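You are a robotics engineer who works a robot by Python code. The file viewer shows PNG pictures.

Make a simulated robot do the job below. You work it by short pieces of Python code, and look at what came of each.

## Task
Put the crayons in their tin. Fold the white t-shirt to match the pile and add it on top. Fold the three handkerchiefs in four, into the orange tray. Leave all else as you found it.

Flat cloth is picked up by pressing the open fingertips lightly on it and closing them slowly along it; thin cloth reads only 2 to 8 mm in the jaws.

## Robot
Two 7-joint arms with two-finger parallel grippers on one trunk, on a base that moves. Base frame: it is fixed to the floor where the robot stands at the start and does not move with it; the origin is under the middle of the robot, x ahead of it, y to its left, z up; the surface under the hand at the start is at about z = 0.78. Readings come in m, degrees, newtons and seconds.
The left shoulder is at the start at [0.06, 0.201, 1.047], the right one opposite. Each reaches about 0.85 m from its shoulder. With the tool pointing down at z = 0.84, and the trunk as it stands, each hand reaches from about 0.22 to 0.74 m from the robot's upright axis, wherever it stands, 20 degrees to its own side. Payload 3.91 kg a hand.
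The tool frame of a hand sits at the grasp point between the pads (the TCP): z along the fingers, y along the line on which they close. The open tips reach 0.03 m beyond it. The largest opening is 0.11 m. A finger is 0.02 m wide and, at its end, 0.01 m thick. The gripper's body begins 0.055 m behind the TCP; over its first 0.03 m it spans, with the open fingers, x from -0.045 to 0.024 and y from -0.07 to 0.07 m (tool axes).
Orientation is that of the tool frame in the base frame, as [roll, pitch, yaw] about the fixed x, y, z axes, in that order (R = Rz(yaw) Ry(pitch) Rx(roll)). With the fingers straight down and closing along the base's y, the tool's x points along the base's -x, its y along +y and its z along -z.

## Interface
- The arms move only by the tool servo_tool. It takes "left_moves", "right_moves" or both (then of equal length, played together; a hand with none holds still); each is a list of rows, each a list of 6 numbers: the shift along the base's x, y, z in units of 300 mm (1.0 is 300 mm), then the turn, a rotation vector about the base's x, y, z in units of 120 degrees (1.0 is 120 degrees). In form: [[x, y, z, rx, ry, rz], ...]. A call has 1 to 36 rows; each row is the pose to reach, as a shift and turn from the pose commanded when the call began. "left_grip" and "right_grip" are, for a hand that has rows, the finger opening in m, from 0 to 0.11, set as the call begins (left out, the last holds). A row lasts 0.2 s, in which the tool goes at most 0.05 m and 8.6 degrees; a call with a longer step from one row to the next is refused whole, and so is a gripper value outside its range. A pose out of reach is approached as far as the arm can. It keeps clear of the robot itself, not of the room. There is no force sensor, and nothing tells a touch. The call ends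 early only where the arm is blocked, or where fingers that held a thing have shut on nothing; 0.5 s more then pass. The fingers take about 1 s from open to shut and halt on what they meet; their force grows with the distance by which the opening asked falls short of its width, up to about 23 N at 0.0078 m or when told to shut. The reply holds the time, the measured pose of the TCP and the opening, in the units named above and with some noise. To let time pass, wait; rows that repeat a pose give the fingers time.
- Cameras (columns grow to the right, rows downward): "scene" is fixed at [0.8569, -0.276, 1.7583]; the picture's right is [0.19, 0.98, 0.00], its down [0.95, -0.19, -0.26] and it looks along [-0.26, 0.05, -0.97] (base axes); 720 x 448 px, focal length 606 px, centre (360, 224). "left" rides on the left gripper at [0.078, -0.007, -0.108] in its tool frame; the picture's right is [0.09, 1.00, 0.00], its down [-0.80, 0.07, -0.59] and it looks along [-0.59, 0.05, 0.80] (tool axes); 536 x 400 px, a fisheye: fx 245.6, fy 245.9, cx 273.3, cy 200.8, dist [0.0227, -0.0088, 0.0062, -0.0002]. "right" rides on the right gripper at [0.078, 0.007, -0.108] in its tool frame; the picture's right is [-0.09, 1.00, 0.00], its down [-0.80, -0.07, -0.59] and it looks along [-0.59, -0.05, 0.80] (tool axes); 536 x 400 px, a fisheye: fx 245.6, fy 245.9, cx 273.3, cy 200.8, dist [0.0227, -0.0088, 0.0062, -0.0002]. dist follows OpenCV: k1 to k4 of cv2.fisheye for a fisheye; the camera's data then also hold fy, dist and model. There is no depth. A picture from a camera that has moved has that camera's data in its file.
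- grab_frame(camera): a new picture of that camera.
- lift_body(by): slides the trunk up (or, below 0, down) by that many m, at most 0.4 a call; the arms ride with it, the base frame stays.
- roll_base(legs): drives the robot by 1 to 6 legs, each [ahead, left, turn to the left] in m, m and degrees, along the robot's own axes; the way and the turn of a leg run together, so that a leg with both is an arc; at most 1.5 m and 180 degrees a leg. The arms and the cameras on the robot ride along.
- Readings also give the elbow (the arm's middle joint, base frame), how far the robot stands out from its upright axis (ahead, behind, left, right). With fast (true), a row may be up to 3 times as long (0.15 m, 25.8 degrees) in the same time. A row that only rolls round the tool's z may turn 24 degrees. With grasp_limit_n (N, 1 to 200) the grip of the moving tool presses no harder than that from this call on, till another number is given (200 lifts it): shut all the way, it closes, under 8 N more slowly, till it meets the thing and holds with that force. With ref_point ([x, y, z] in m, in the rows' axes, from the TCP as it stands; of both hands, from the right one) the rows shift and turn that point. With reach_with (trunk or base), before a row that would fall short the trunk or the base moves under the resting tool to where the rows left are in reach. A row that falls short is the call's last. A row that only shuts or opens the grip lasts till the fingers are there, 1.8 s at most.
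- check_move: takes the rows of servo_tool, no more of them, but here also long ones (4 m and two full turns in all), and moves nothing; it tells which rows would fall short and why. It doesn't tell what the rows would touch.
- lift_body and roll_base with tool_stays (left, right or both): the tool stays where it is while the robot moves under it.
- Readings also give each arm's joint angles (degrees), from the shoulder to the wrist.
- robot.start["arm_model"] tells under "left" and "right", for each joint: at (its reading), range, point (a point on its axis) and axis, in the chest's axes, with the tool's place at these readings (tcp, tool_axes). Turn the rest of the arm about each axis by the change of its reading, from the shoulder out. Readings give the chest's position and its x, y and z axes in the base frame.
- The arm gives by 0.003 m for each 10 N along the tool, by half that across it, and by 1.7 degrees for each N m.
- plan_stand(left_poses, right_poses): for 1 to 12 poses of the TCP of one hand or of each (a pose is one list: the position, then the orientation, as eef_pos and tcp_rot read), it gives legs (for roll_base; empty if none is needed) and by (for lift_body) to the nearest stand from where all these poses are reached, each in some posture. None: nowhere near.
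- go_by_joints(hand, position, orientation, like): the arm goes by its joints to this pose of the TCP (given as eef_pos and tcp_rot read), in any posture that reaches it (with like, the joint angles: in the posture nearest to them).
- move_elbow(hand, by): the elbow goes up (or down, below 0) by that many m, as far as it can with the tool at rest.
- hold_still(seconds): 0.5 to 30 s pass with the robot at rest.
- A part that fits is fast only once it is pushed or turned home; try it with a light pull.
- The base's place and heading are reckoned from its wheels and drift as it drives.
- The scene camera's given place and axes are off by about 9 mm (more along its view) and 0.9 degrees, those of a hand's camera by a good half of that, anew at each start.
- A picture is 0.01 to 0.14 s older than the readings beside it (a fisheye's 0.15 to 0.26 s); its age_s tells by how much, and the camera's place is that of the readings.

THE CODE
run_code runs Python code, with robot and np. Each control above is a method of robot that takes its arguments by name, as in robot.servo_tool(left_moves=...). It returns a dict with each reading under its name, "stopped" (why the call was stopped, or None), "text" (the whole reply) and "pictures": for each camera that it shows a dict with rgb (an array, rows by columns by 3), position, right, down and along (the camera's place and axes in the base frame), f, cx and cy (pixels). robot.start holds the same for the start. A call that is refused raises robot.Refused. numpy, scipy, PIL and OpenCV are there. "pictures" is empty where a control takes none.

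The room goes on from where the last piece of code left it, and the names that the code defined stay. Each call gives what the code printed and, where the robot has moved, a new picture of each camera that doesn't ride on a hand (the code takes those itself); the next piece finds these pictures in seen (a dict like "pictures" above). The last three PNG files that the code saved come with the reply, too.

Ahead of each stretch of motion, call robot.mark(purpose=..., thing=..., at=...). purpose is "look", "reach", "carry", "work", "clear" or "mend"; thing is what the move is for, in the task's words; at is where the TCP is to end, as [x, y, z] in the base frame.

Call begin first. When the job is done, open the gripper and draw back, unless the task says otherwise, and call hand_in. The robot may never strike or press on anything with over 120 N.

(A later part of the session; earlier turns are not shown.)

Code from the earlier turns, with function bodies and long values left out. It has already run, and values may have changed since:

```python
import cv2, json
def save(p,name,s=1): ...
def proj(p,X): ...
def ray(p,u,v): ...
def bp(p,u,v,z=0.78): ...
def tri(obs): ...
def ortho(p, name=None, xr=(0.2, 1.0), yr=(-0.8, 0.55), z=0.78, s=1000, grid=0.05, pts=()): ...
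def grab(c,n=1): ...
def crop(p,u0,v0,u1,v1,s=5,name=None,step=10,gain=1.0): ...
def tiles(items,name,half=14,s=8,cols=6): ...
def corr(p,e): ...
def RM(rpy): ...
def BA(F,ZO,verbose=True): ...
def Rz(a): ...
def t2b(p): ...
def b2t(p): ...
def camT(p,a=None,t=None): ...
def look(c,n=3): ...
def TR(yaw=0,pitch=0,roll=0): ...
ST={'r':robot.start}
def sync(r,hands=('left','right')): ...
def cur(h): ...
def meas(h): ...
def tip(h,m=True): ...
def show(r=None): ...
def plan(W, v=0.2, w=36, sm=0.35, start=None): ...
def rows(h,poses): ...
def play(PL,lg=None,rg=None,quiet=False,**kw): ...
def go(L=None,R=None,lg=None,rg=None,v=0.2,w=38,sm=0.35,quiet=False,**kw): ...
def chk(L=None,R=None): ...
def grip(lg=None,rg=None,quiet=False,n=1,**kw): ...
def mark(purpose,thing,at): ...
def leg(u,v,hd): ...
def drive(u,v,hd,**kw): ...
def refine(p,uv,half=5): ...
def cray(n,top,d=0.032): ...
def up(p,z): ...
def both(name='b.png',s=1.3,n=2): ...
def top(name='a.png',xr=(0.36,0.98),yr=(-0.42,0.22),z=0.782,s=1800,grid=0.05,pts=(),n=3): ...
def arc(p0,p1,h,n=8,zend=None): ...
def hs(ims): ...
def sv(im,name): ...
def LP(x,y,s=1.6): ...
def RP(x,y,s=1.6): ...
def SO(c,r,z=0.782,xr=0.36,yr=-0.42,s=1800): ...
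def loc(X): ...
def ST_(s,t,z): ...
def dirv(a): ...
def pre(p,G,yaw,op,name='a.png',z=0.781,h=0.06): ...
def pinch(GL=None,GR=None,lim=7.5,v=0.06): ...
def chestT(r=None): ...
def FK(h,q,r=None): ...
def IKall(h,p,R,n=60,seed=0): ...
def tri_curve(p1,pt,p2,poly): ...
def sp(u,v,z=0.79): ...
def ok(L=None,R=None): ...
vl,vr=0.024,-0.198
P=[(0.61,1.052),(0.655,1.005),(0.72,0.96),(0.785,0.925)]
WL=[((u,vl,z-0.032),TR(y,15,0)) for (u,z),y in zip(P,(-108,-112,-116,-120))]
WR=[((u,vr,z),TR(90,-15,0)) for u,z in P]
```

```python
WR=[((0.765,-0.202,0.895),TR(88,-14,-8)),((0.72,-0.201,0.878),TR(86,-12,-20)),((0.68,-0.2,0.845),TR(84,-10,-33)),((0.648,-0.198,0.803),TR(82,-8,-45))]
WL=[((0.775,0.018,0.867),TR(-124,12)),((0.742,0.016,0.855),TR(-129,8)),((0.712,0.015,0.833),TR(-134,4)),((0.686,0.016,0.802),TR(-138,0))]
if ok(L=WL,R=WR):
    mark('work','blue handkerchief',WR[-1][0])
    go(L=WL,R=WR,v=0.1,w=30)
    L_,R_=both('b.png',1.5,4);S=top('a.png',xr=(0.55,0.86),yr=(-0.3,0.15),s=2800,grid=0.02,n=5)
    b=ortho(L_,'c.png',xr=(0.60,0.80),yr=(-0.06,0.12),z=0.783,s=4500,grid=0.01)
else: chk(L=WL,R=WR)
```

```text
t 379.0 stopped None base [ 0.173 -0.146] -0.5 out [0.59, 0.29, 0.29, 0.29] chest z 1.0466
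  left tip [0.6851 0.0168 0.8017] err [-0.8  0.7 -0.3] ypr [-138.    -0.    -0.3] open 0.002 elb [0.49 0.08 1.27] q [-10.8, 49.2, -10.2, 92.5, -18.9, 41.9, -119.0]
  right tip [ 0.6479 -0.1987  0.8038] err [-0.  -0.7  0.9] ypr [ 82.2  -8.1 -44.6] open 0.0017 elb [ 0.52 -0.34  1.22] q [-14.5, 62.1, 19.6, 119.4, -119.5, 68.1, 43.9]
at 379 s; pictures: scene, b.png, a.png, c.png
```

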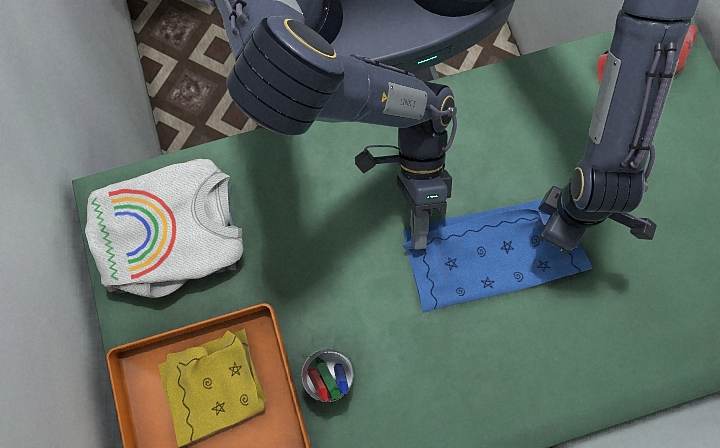

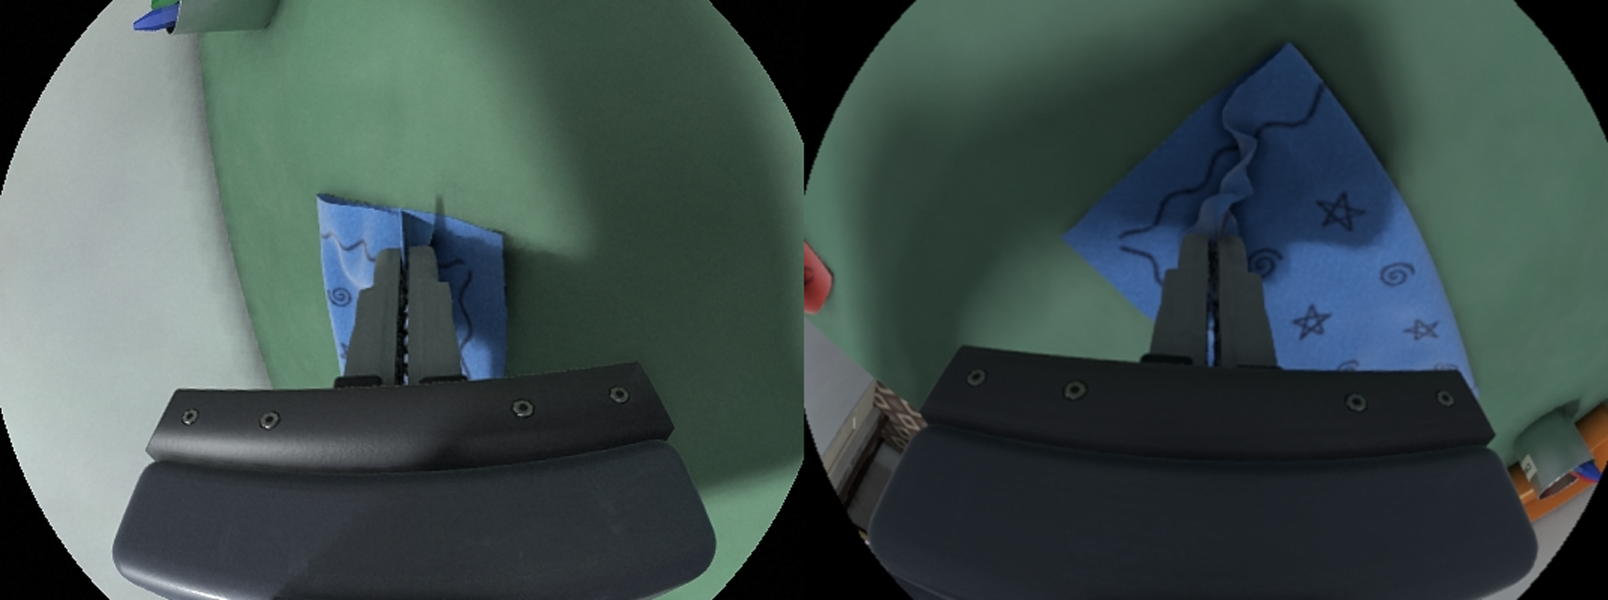

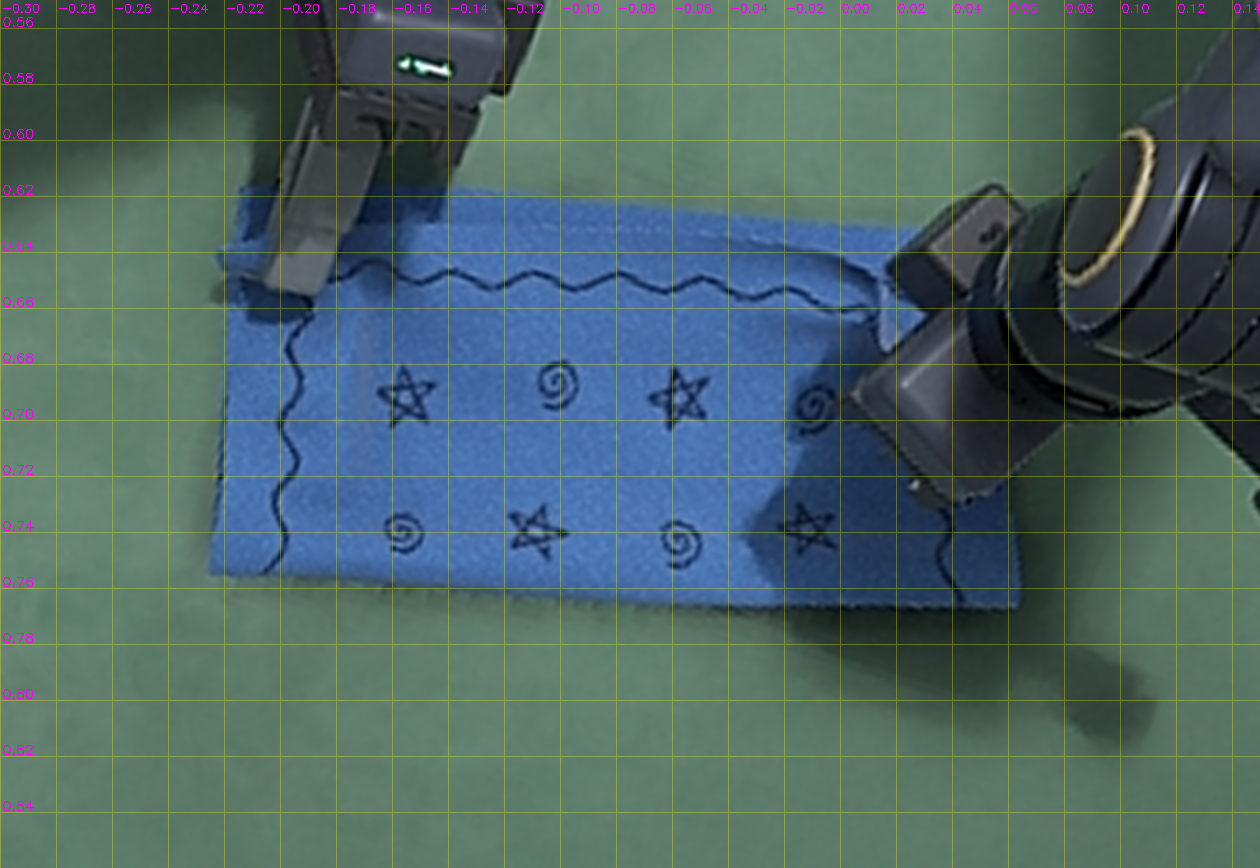

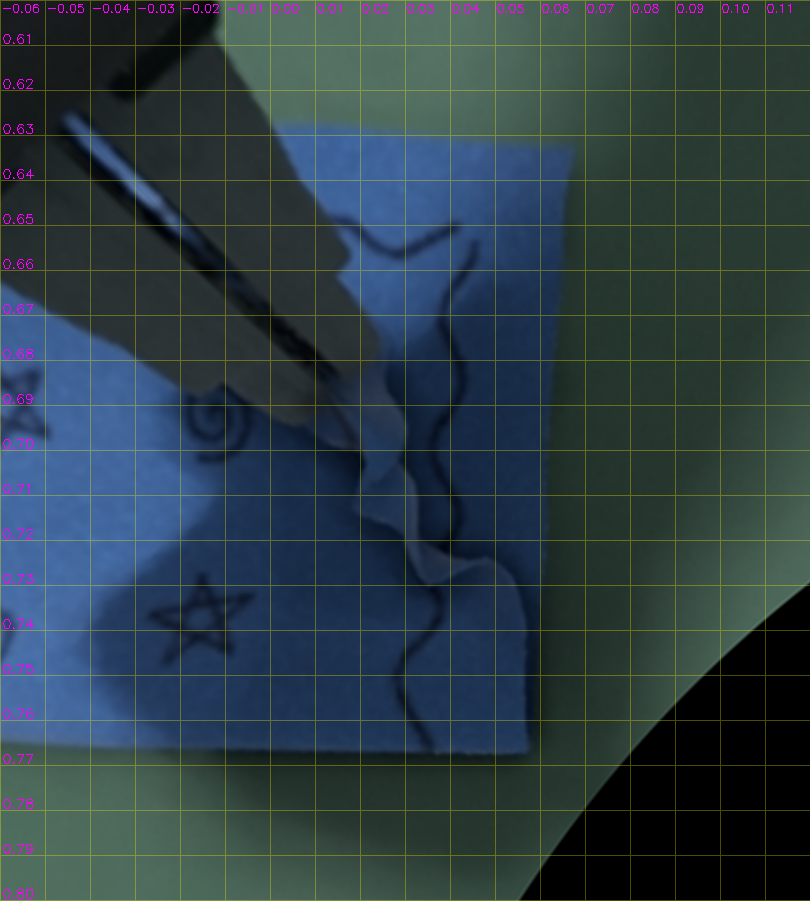

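```python
L_=look('left',10);im=crop(L_,200,90,330,230,8,None,gain=1.0).astype(float)
g=im[...,2];g=np.clip((g-np.percentile(g,2))/(np.percentile(g,99)-np.percentile(g,2)),0,1)**0.8
sv((g*255).astype(np.uint8),'a.png')
```

```text
at 379 s; pictures: a.png
```

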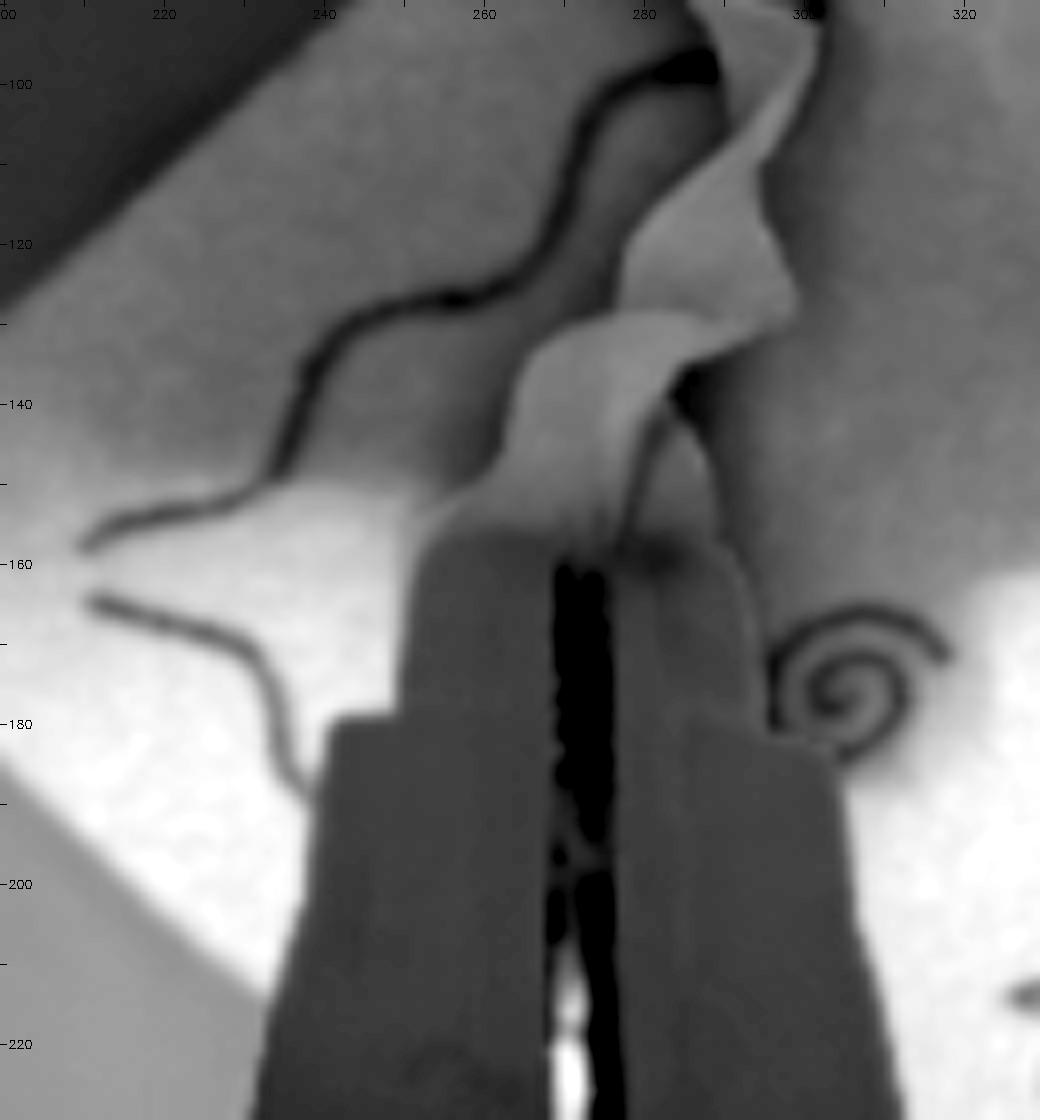

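```python
mark('work','blue handkerchief',(0.679,0.02,0.781))
go(L=[((0.674,0.024,0.799),None),((0.679,0.020,0.7805),None)],R=[((0.638,-0.198,0.80),None),((0.639,-0.198,0.7905),None)],v=0.05,quiet=True)
print('press',np.round((meas('left')[0]-cur('left')[0])[2]*1000,1),ST['r']['clock'])
p=np.array([0.679,0.020,0.7805])
for op in(0.018,0.034,0.05):
    go(L=[(p+dirv(132)*(op-0.002)/2,None)],lg=op,v=0.035,sm=0.05,quiet=True);print(ST['r']['clock'],ST['r']['left_opening'])
L_=look('left',4);ortho(L_,'c.png',xr=(0.60,0.80),yr=(-0.06,0.12),z=0.783,s=4500,grid=0.01);S=top('a.png',xr=(0.55,0.86),yr=(-0.3,0.15),s=2800,grid=0.02,n=3)
```

```text
press 1.3 380.8
381.7 0.0177
382.6 0.0331
383.5 0.0496
at 384 s; pictures: scene, c.png, a.png
```

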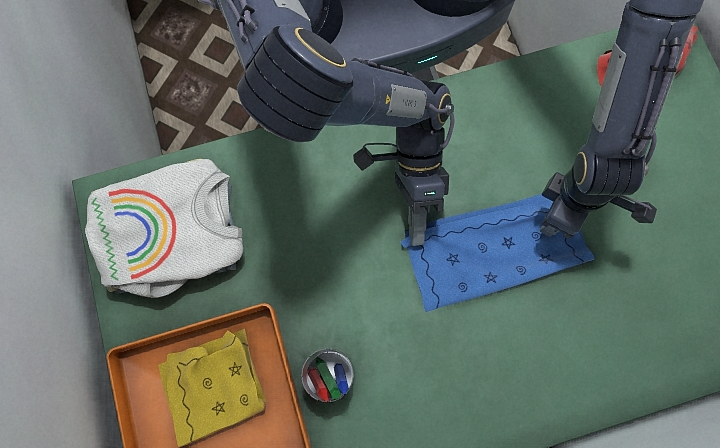

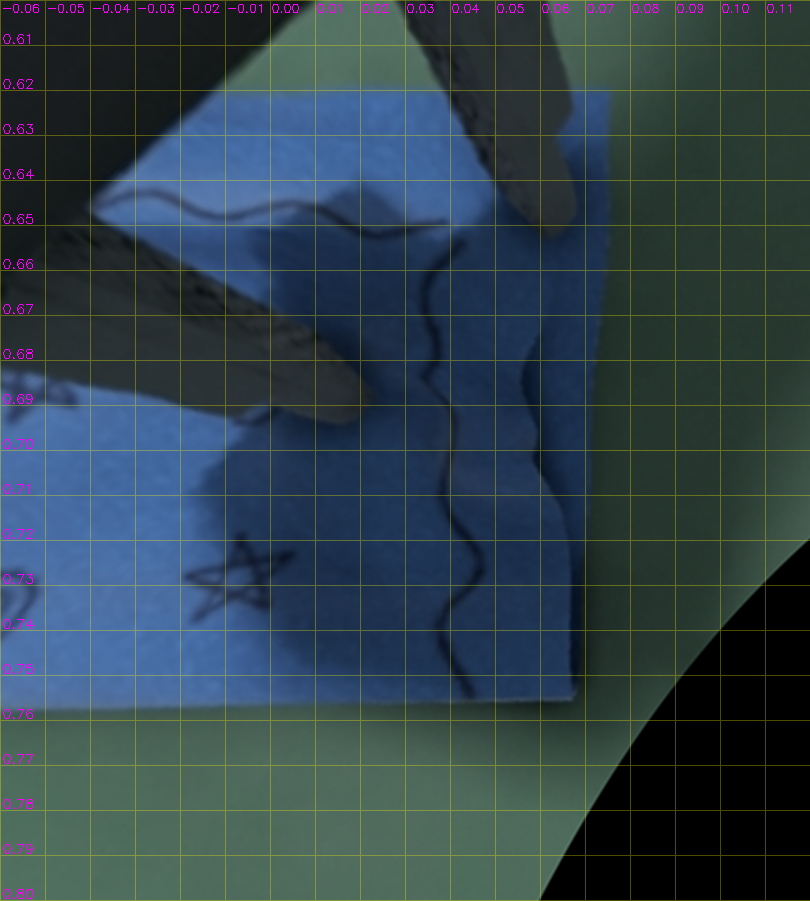

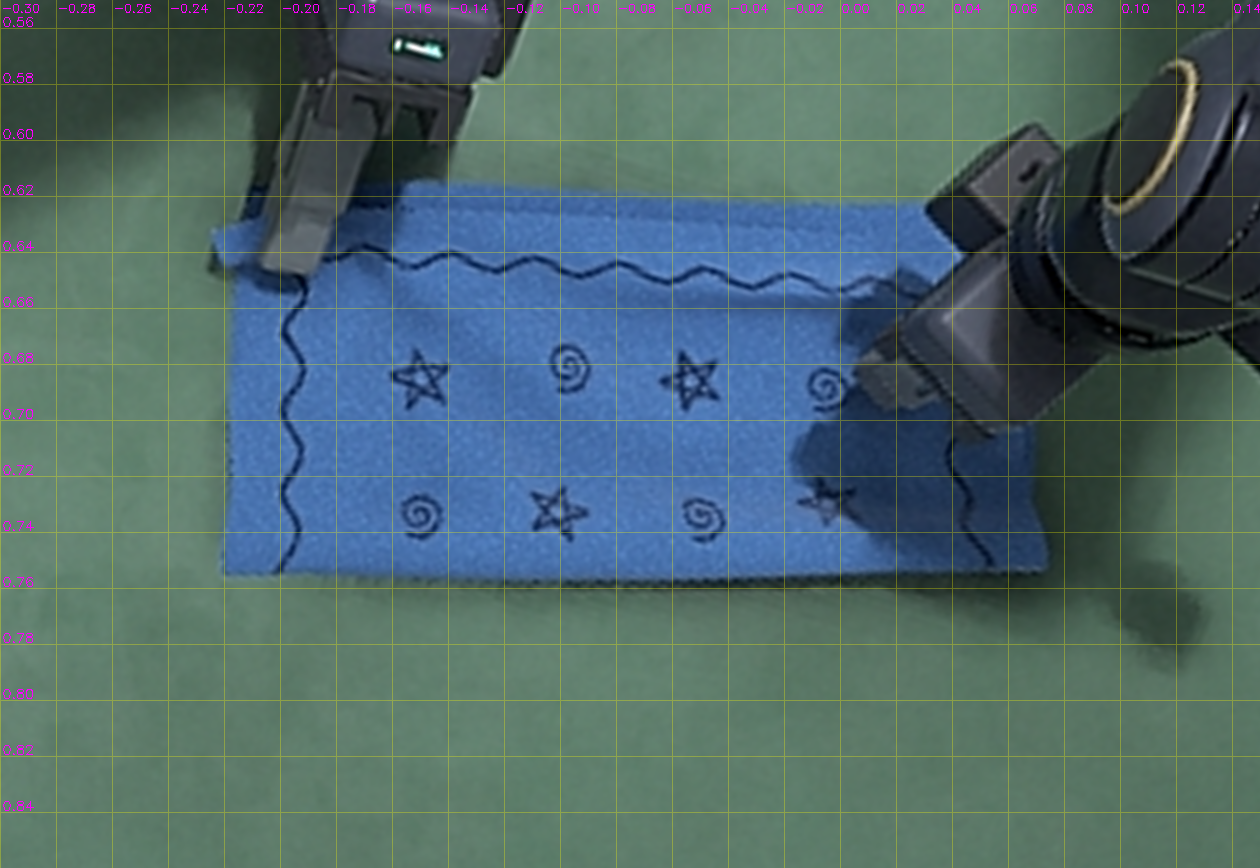

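```python
mark('clear','blue handkerchief',(0.62,-0.235,0.83))
grip(rg=0.014,quiet=True)
pl=tip('left',False)
go(L=[(pl,None),(up(pl,0.815),None),((0.62,0.10,0.89),TR(-95)),((0.55,0.18,0.94),TR(-40))],
   R=[((0.631,-0.218,0.796),None),((0.62,-0.24,0.822),TR(80,-5,-38)),((0.64,-0.20,0.875),TR(45,0,-15)),((0.67,-0.12,0.88),TR(10))],v=0.17)
S=top('a.png',xr=(0.55,0.86),yr=(-0.3,0.15),s=2800,grid=0.02,n=4);L_,R_=both('b.png',1.5,3)
```

```text
t 388.1 stopped None base [ 0.173 -0.146] -0.5 out [0.55, 0.29, 0.4, 0.29] chest z 1.0462
  left tip [0.5496 0.1808 0.9396] err [-0.2  0.9 -0.4] ypr [-39.8  -0.3  -0.4] open 0.0502 elb [0.3  0.14 1.37] q [-22.9, 12.8, -41.8, 112.5, -13.4, 52.8, -49.3]
  right tip [ 0.6699 -0.1204  0.8803] err [-0.  -0.4  0.3] ypr [ 9.7 -0.   0.1] open 0.0139 elb [ 0.52 -0.37  1.23] q [-9.1, 58.3, 33.5, 80.5, -49.3, 68.8, 48.8]
at 388 s; pictures: scene, a.png, b.png
```

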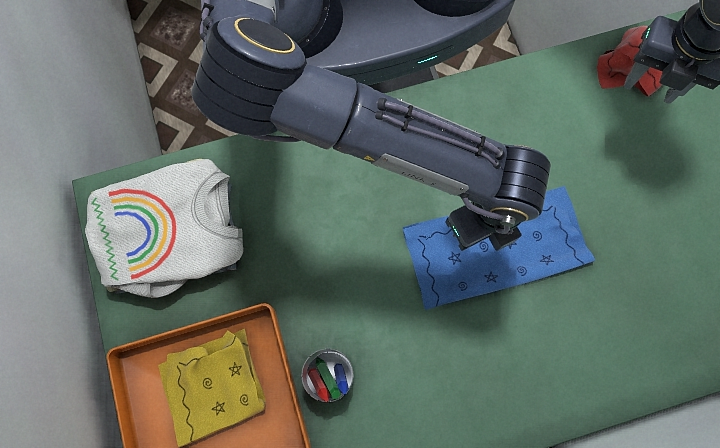

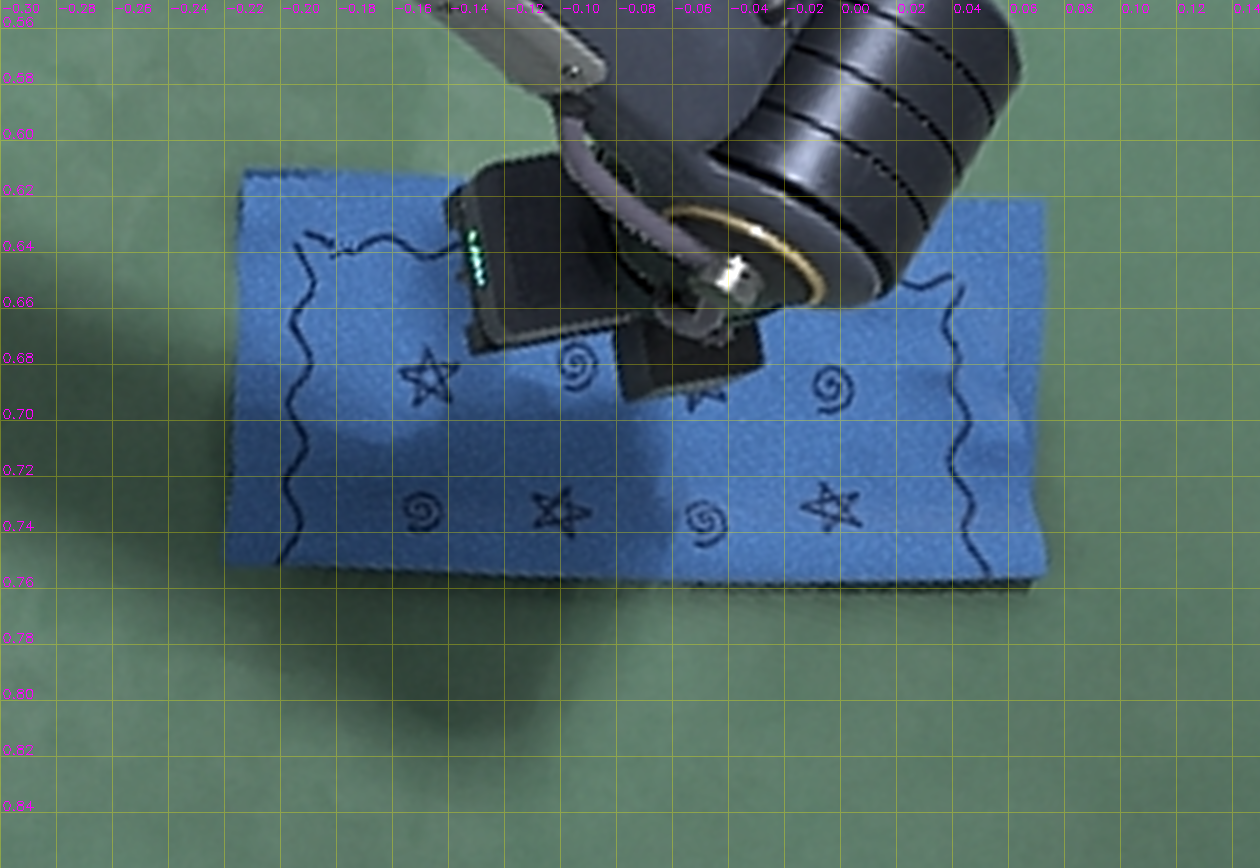

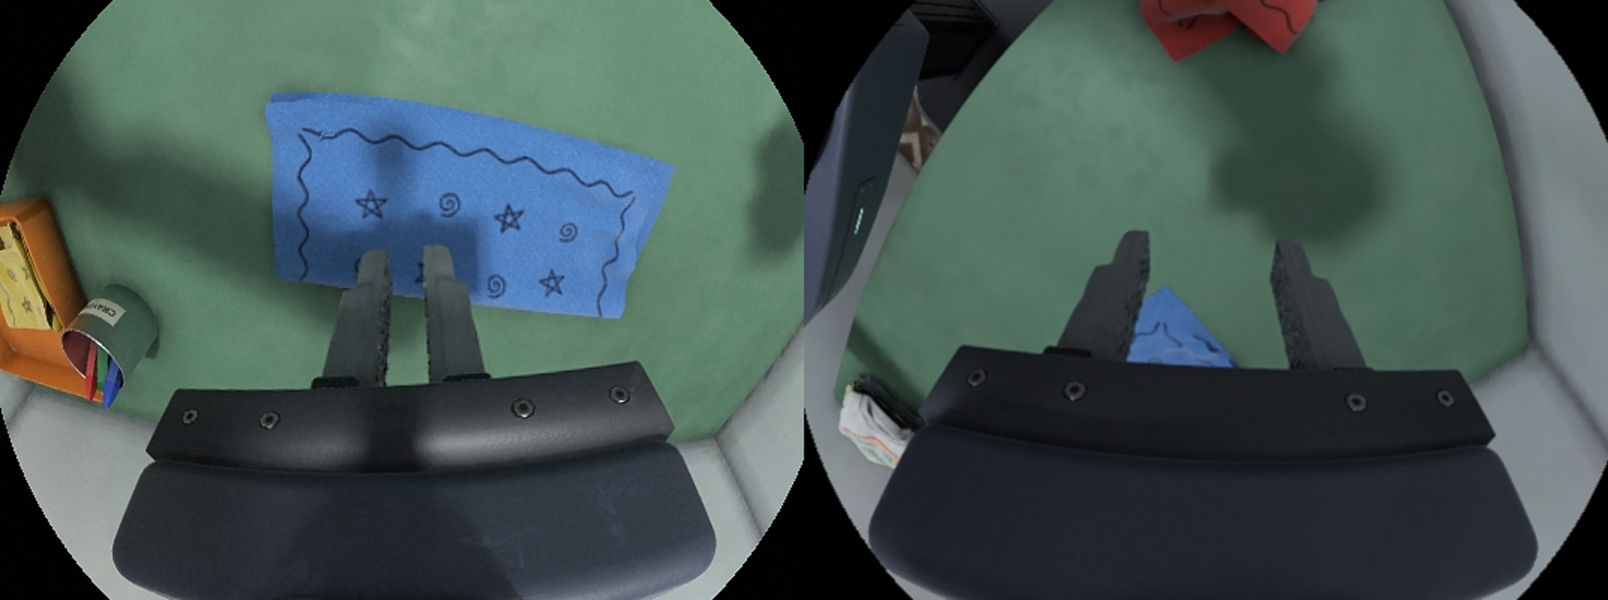

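```python
G=np.array([0.687,0.032,0.779])
mark('reach','blue handkerchief',G)
go(R=[((0.683,0.0,0.845),TR(0)),(up(G,0.803),TR(-2,0,-0.5))],rg=0.064,v=0.2,quiet=True)
R_=look('right',8);pre(R_,G,-2,0.064,'a.png',z=0.782,h=0.075)
im=ortho(R_,None,xr=(0.64,0.74),yr=(0.02,0.10),z=0.7815,s=9000,grid=0).astype(float)[...,2]
g=np.clip((im-np.percentile(im,2))/(np.percentile(im,99)-np.percentile(im,2)),0,1);g=np.ascontiguousarray((g*255).astype(np.uint8))
for v in np.arange(0.03,0.10,0.01): cv2.line(g,(int((v-0.02)*9000),0),(int((v-0.02)*9000),15),255,1);cv2.putText(g,'%.2f'%v,(int((v-0.02)*9000),28),0,0.4,255,1)
for u in np.arange(0.65,0.74,0.01): cv2.putText(g,'%.2f-'%u,(0,int((u-0.64)*9000)+4),0,0.4,255,1)
sv(g,'b.png')
```

```text
at 390 s; pictures: scene, a.png, b.png
```

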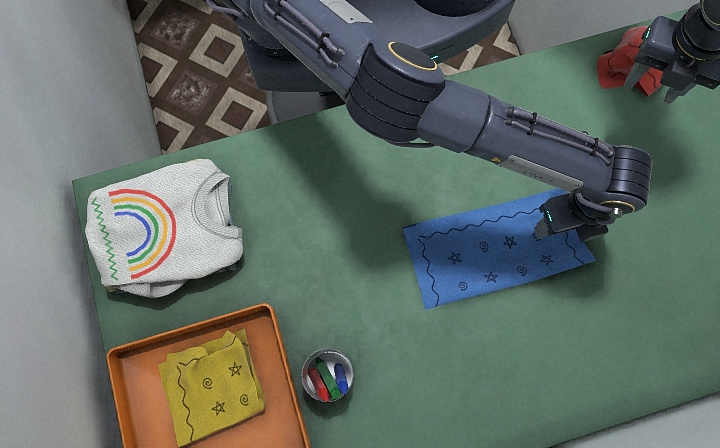

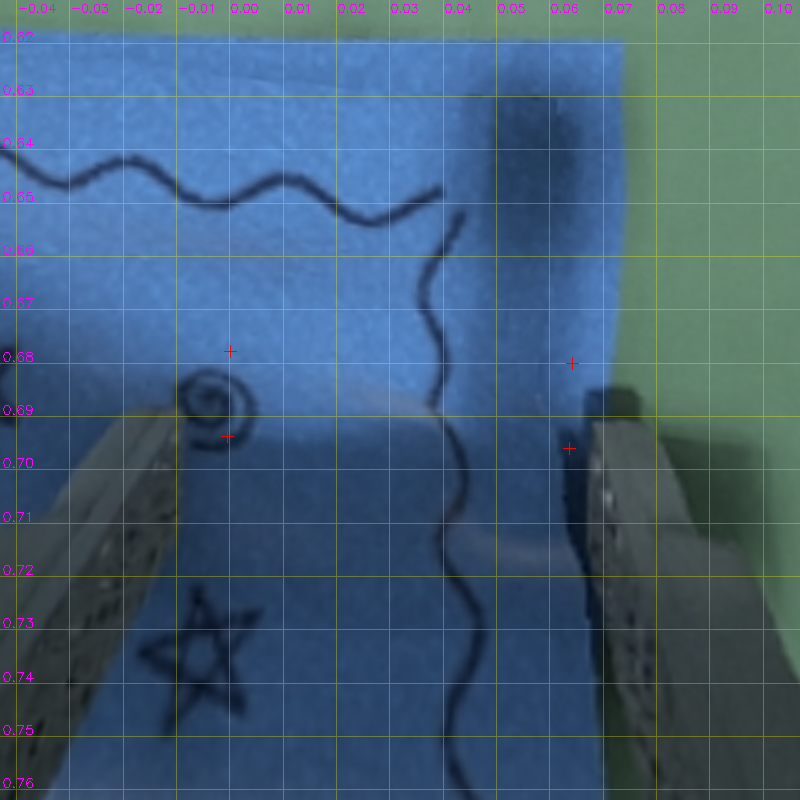

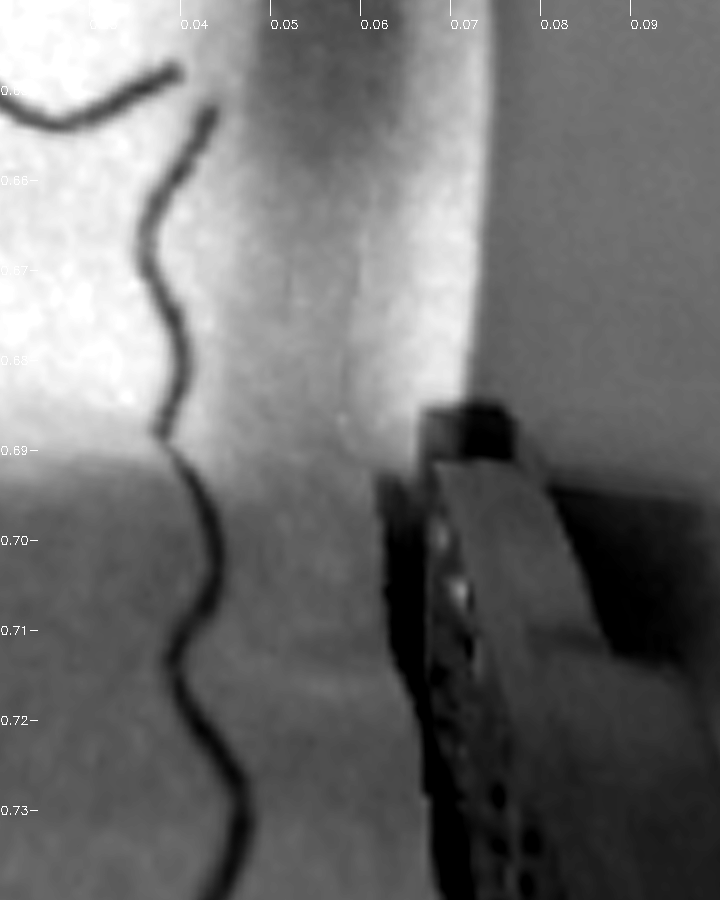

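```python
G=np.array([0.685,0.032,0.7792])
go(R=[(G,None)],v=0.05,quiet=True);print('press',np.round((meas('right')[0]-cur('right')[0])[2]*1000,1),tip('right'),ST['r']['clock'])
r=go(R=[(G+[-0.001,-0.028,0],None)],rg=0.0,grasp_limit_n=7.5,v=0.005,quiet=True);print(ST['r']['clock'],ST['r']['right_opening'])
R_=look('right',5);crop(R_,100,0,450,260,4,'a.png',gain=1.4);show()
```

```text
press 1.9 [0.68513571 0.03193755 0.78110078] 391.2
402.4 0.0029
t 402.4 stopped None base [ 0.173 -0.146] -0.5 out [0.56, 0.29, 0.4, 0.29] chest z 1.0457
  left tip [0.5495 0.1811 0.9394] err [-0.3  1.2 -0.6] ypr [-39.9  -0.3  -0.4] open 0.0502 elb [0.3  0.14 1.37] q [-22.9, 12.8, -41.8, 112.4, -13.4, 52.9, -49.4]
  right tip [0.684  0.0046 0.7812] err [0.  0.6 2. ] ypr [-2.  -0.  -0.4] open 0.0029 elb [ 0.54 -0.25  1.14] q [-23.1, 81.4, 28.6, 56.3, -50.9, 67.5, 62.6]
at 402 s; pictures: scene, a.png
```

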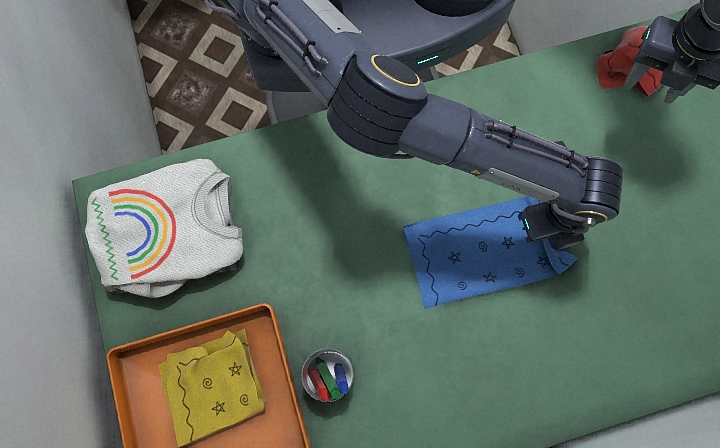

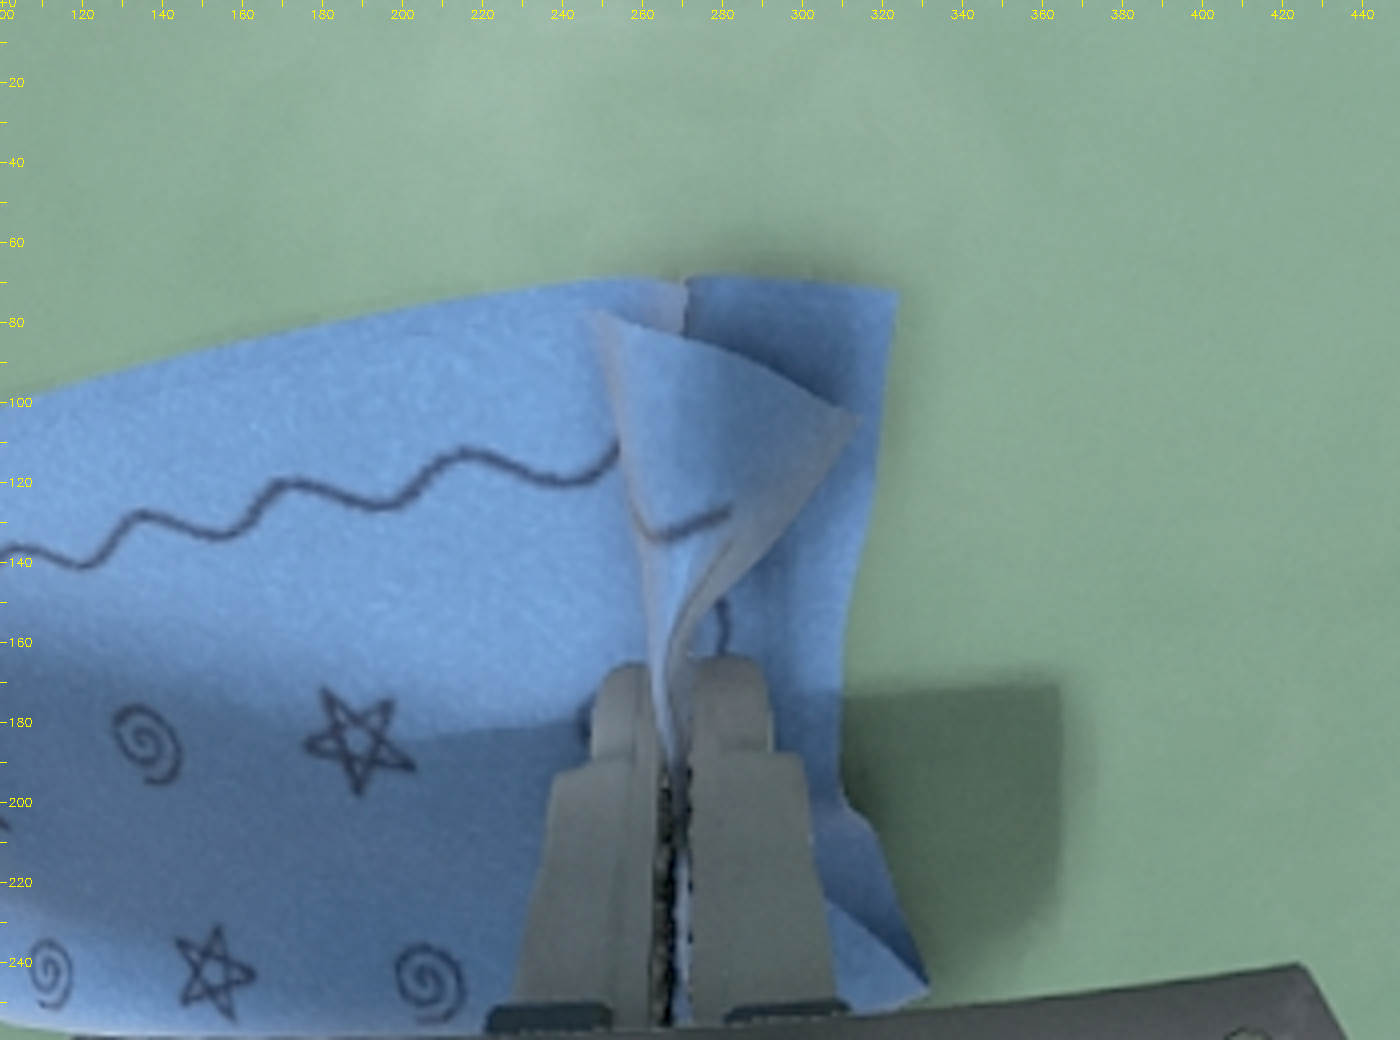

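```python
mark('carry','blue handkerchief',(0.72,-0.577,1.07))
go(R=[((0.684,0.002,0.835),TR(-2))],v=0.09,grasp_limit_n=16,quiet=True)
R_=look('right',3);crop(R_,100,0,450,260,4,'a.png',gain=1.4);print(ST['r']['right_opening'])
```

```text
0.0026
at 404 s; pictures: scene, a.png
```

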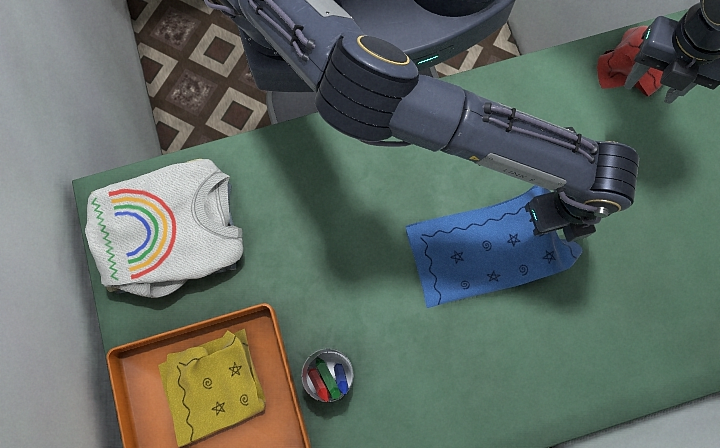

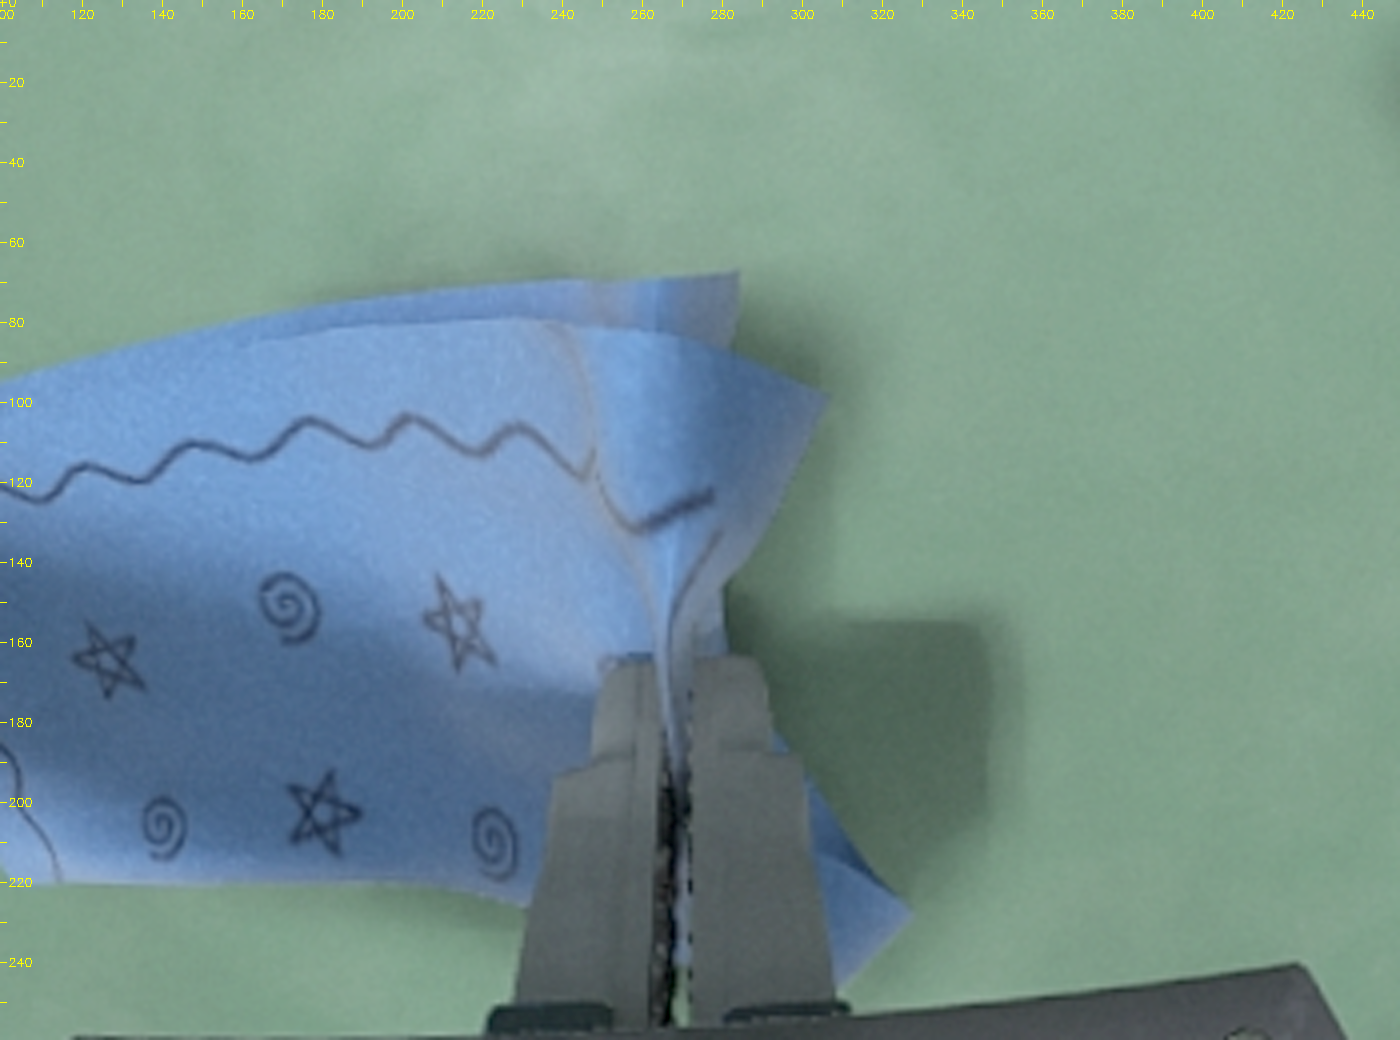

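```python
WR=[((0.684,-0.02,0.92),TR(-2)),((0.68,-0.10,1.03),TR(5,0,-3)),((0.675,-0.27,1.10),TR(40,0,-6)),((0.69,-0.46,1.10),TR(75,0,-9)),((0.705,-0.575,1.065),TR(90,0,-10))]
if ok(R=WR):
    go(R=WR,v=0.17,w=35,sm=0.5)
```

```text
t 409.8 stopped None base [ 0.173 -0.146] -0.5 out [0.58, 0.29, 0.4, 0.53] chest z 1.0457
  left tip [0.5495 0.1798 0.9399] err [-0.2 -0.2 -0.1] ypr [-39.9  -0.4  -0.3] open 0.0502 elb [0.31 0.14 1.37] q [-22.9, 12.9, -41.8, 112.4, -13.4, 52.9, -49.4]
  right tip [ 0.7054 -0.5754  1.0652] err [ 0.5 -0.4  0.3] ypr [90.   0.1 -9.8] open 0.0026 elb [ 0.35 -0.57  1.27] q [46.2, 31.4, 53.5, 65.0, -44.6, 84.7, -91.3]
at 410 s; pictures: scene
```

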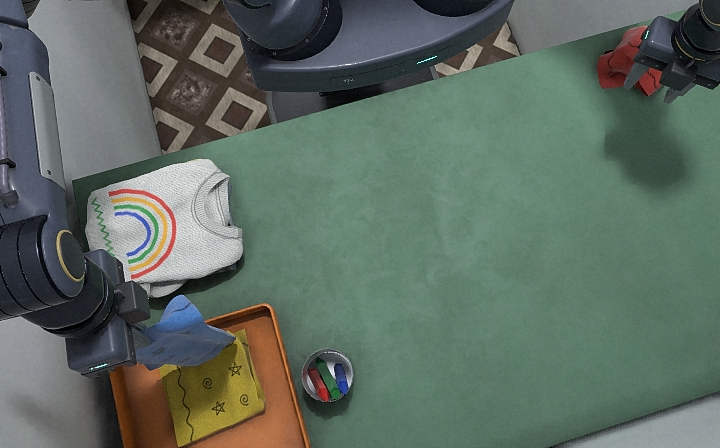

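```python
R_=look('right',3);S=look('scene',3);sv(hs([crop(R_,180,0,380,260,4,gain=1.4),crop(S,110,270,310,448,5,gain=1.3)]),'a.png')
```

```text
at 411 s; pictures: a.png
```

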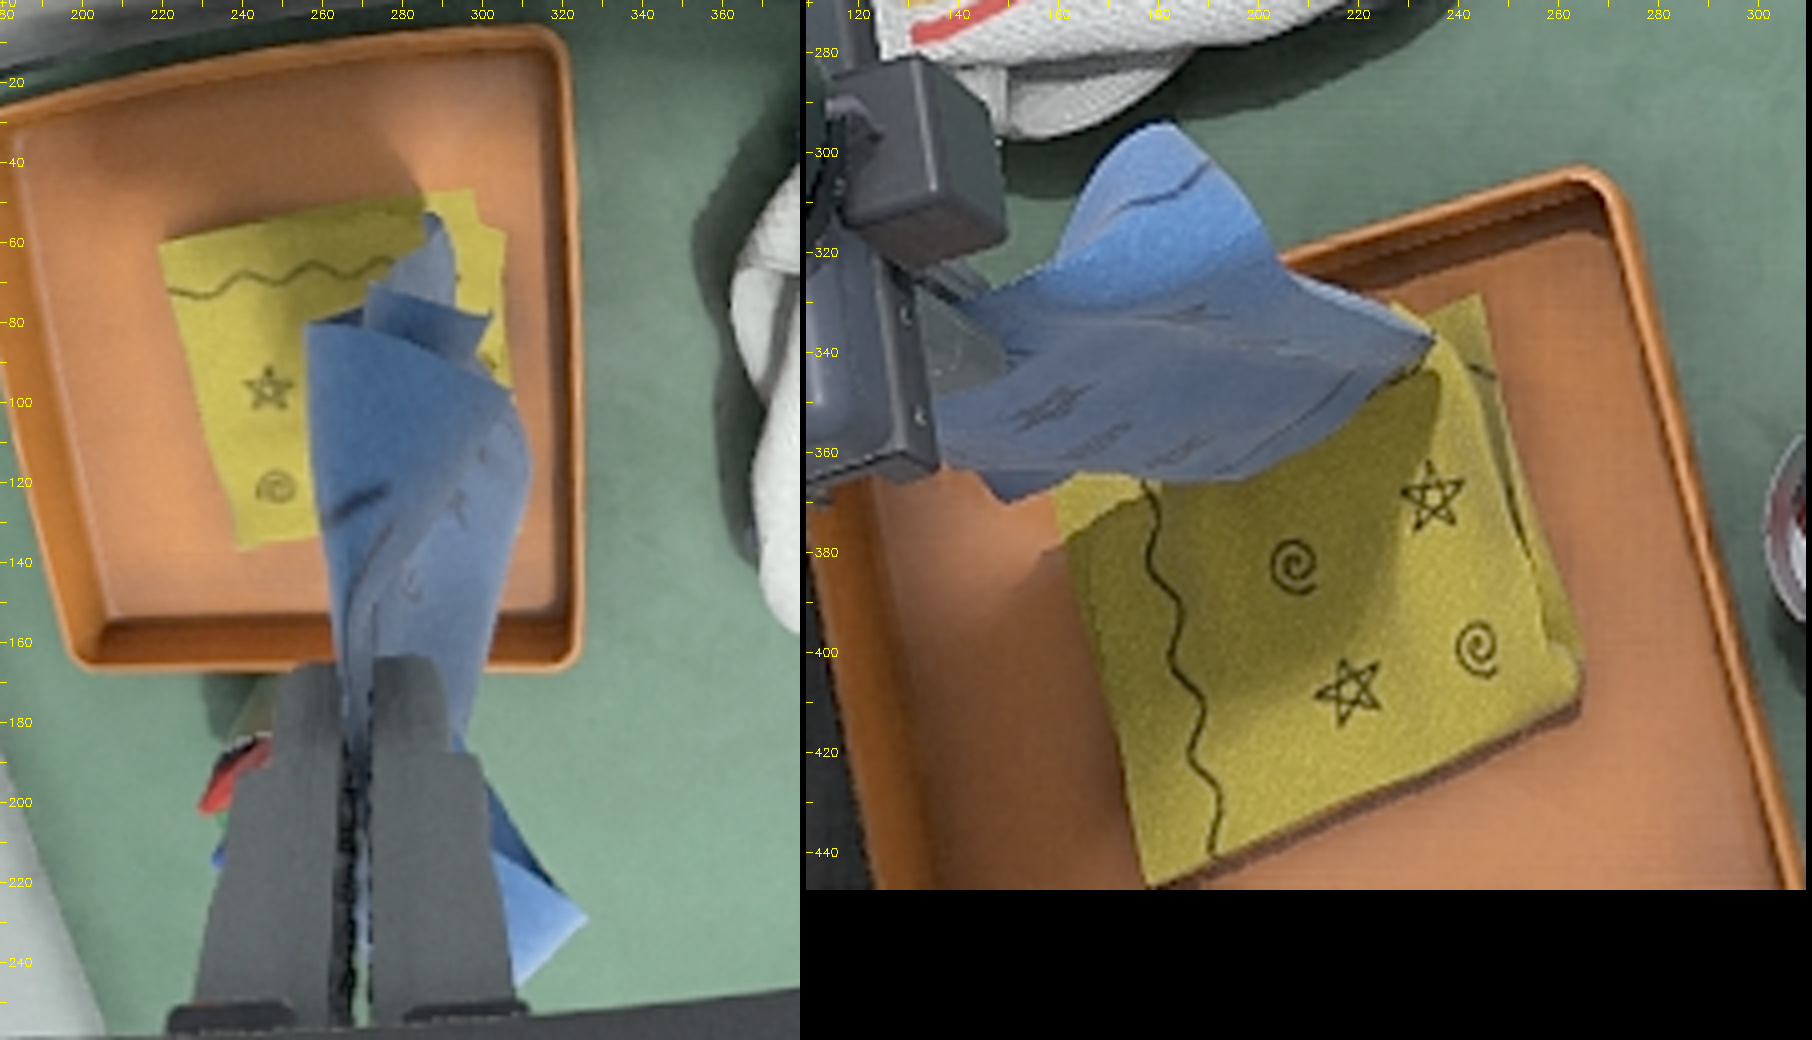

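```python
print(np.round(bp(S,235,338,0.835),3),np.round(bp(R_,287,53,0.835),3))
v0=-0.573
mark('work','blue handkerchief',(0.815,v0,0.928))
go(R=[((0.702,v0,1.03),TR(90,0,-10)),((0.76,v0,0.982),TR(90,0,-13)),((0.815,v0,0.928),TR(90,0,-16))],v=0.12)
R_=look('right',4);save(R_,'a.png',2.2);S=top('b.png',xr=(0.64,0.94),yr=(-0.74,-0.42),z=0.795,s=2800,grid=0.02)
ortho(R_,'c.png',xr=(0.66,0.90),yr=(-0.70,-0.46),z=0.795,s=3500,grid=0.02);
```

```text
[ 0.714 -0.515  0.835] [ 0.721 -0.638  0.835]
t 413.0 stopped None base [ 0.173 -0.146] -0.5 out [0.68, 0.29, 0.4, 0.52] chest z 1.0459
  left tip [0.5495 0.1798 0.9399] err [-0.2 -0.2 -0.1] ypr [-39.9  -0.4  -0.3] open 0.0502 elb [0.3  0.14 1.37] q [-22.9, 12.8, -41.8, 112.4, -13.4, 52.8, -49.4]
  right tip [ 0.8153 -0.5737  0.9279] err [ 0.4 -0.6 -0. ] ypr [ 89.9  -0.1 -15.8] open 0.0026 elb [ 0.44 -0.58  1.19] q [38.0, 51.6, 46.2, 56.0, -55.1, 68.3, -89.3]
at 413 s; pictures: scene, a.png, b.png, c.png
```

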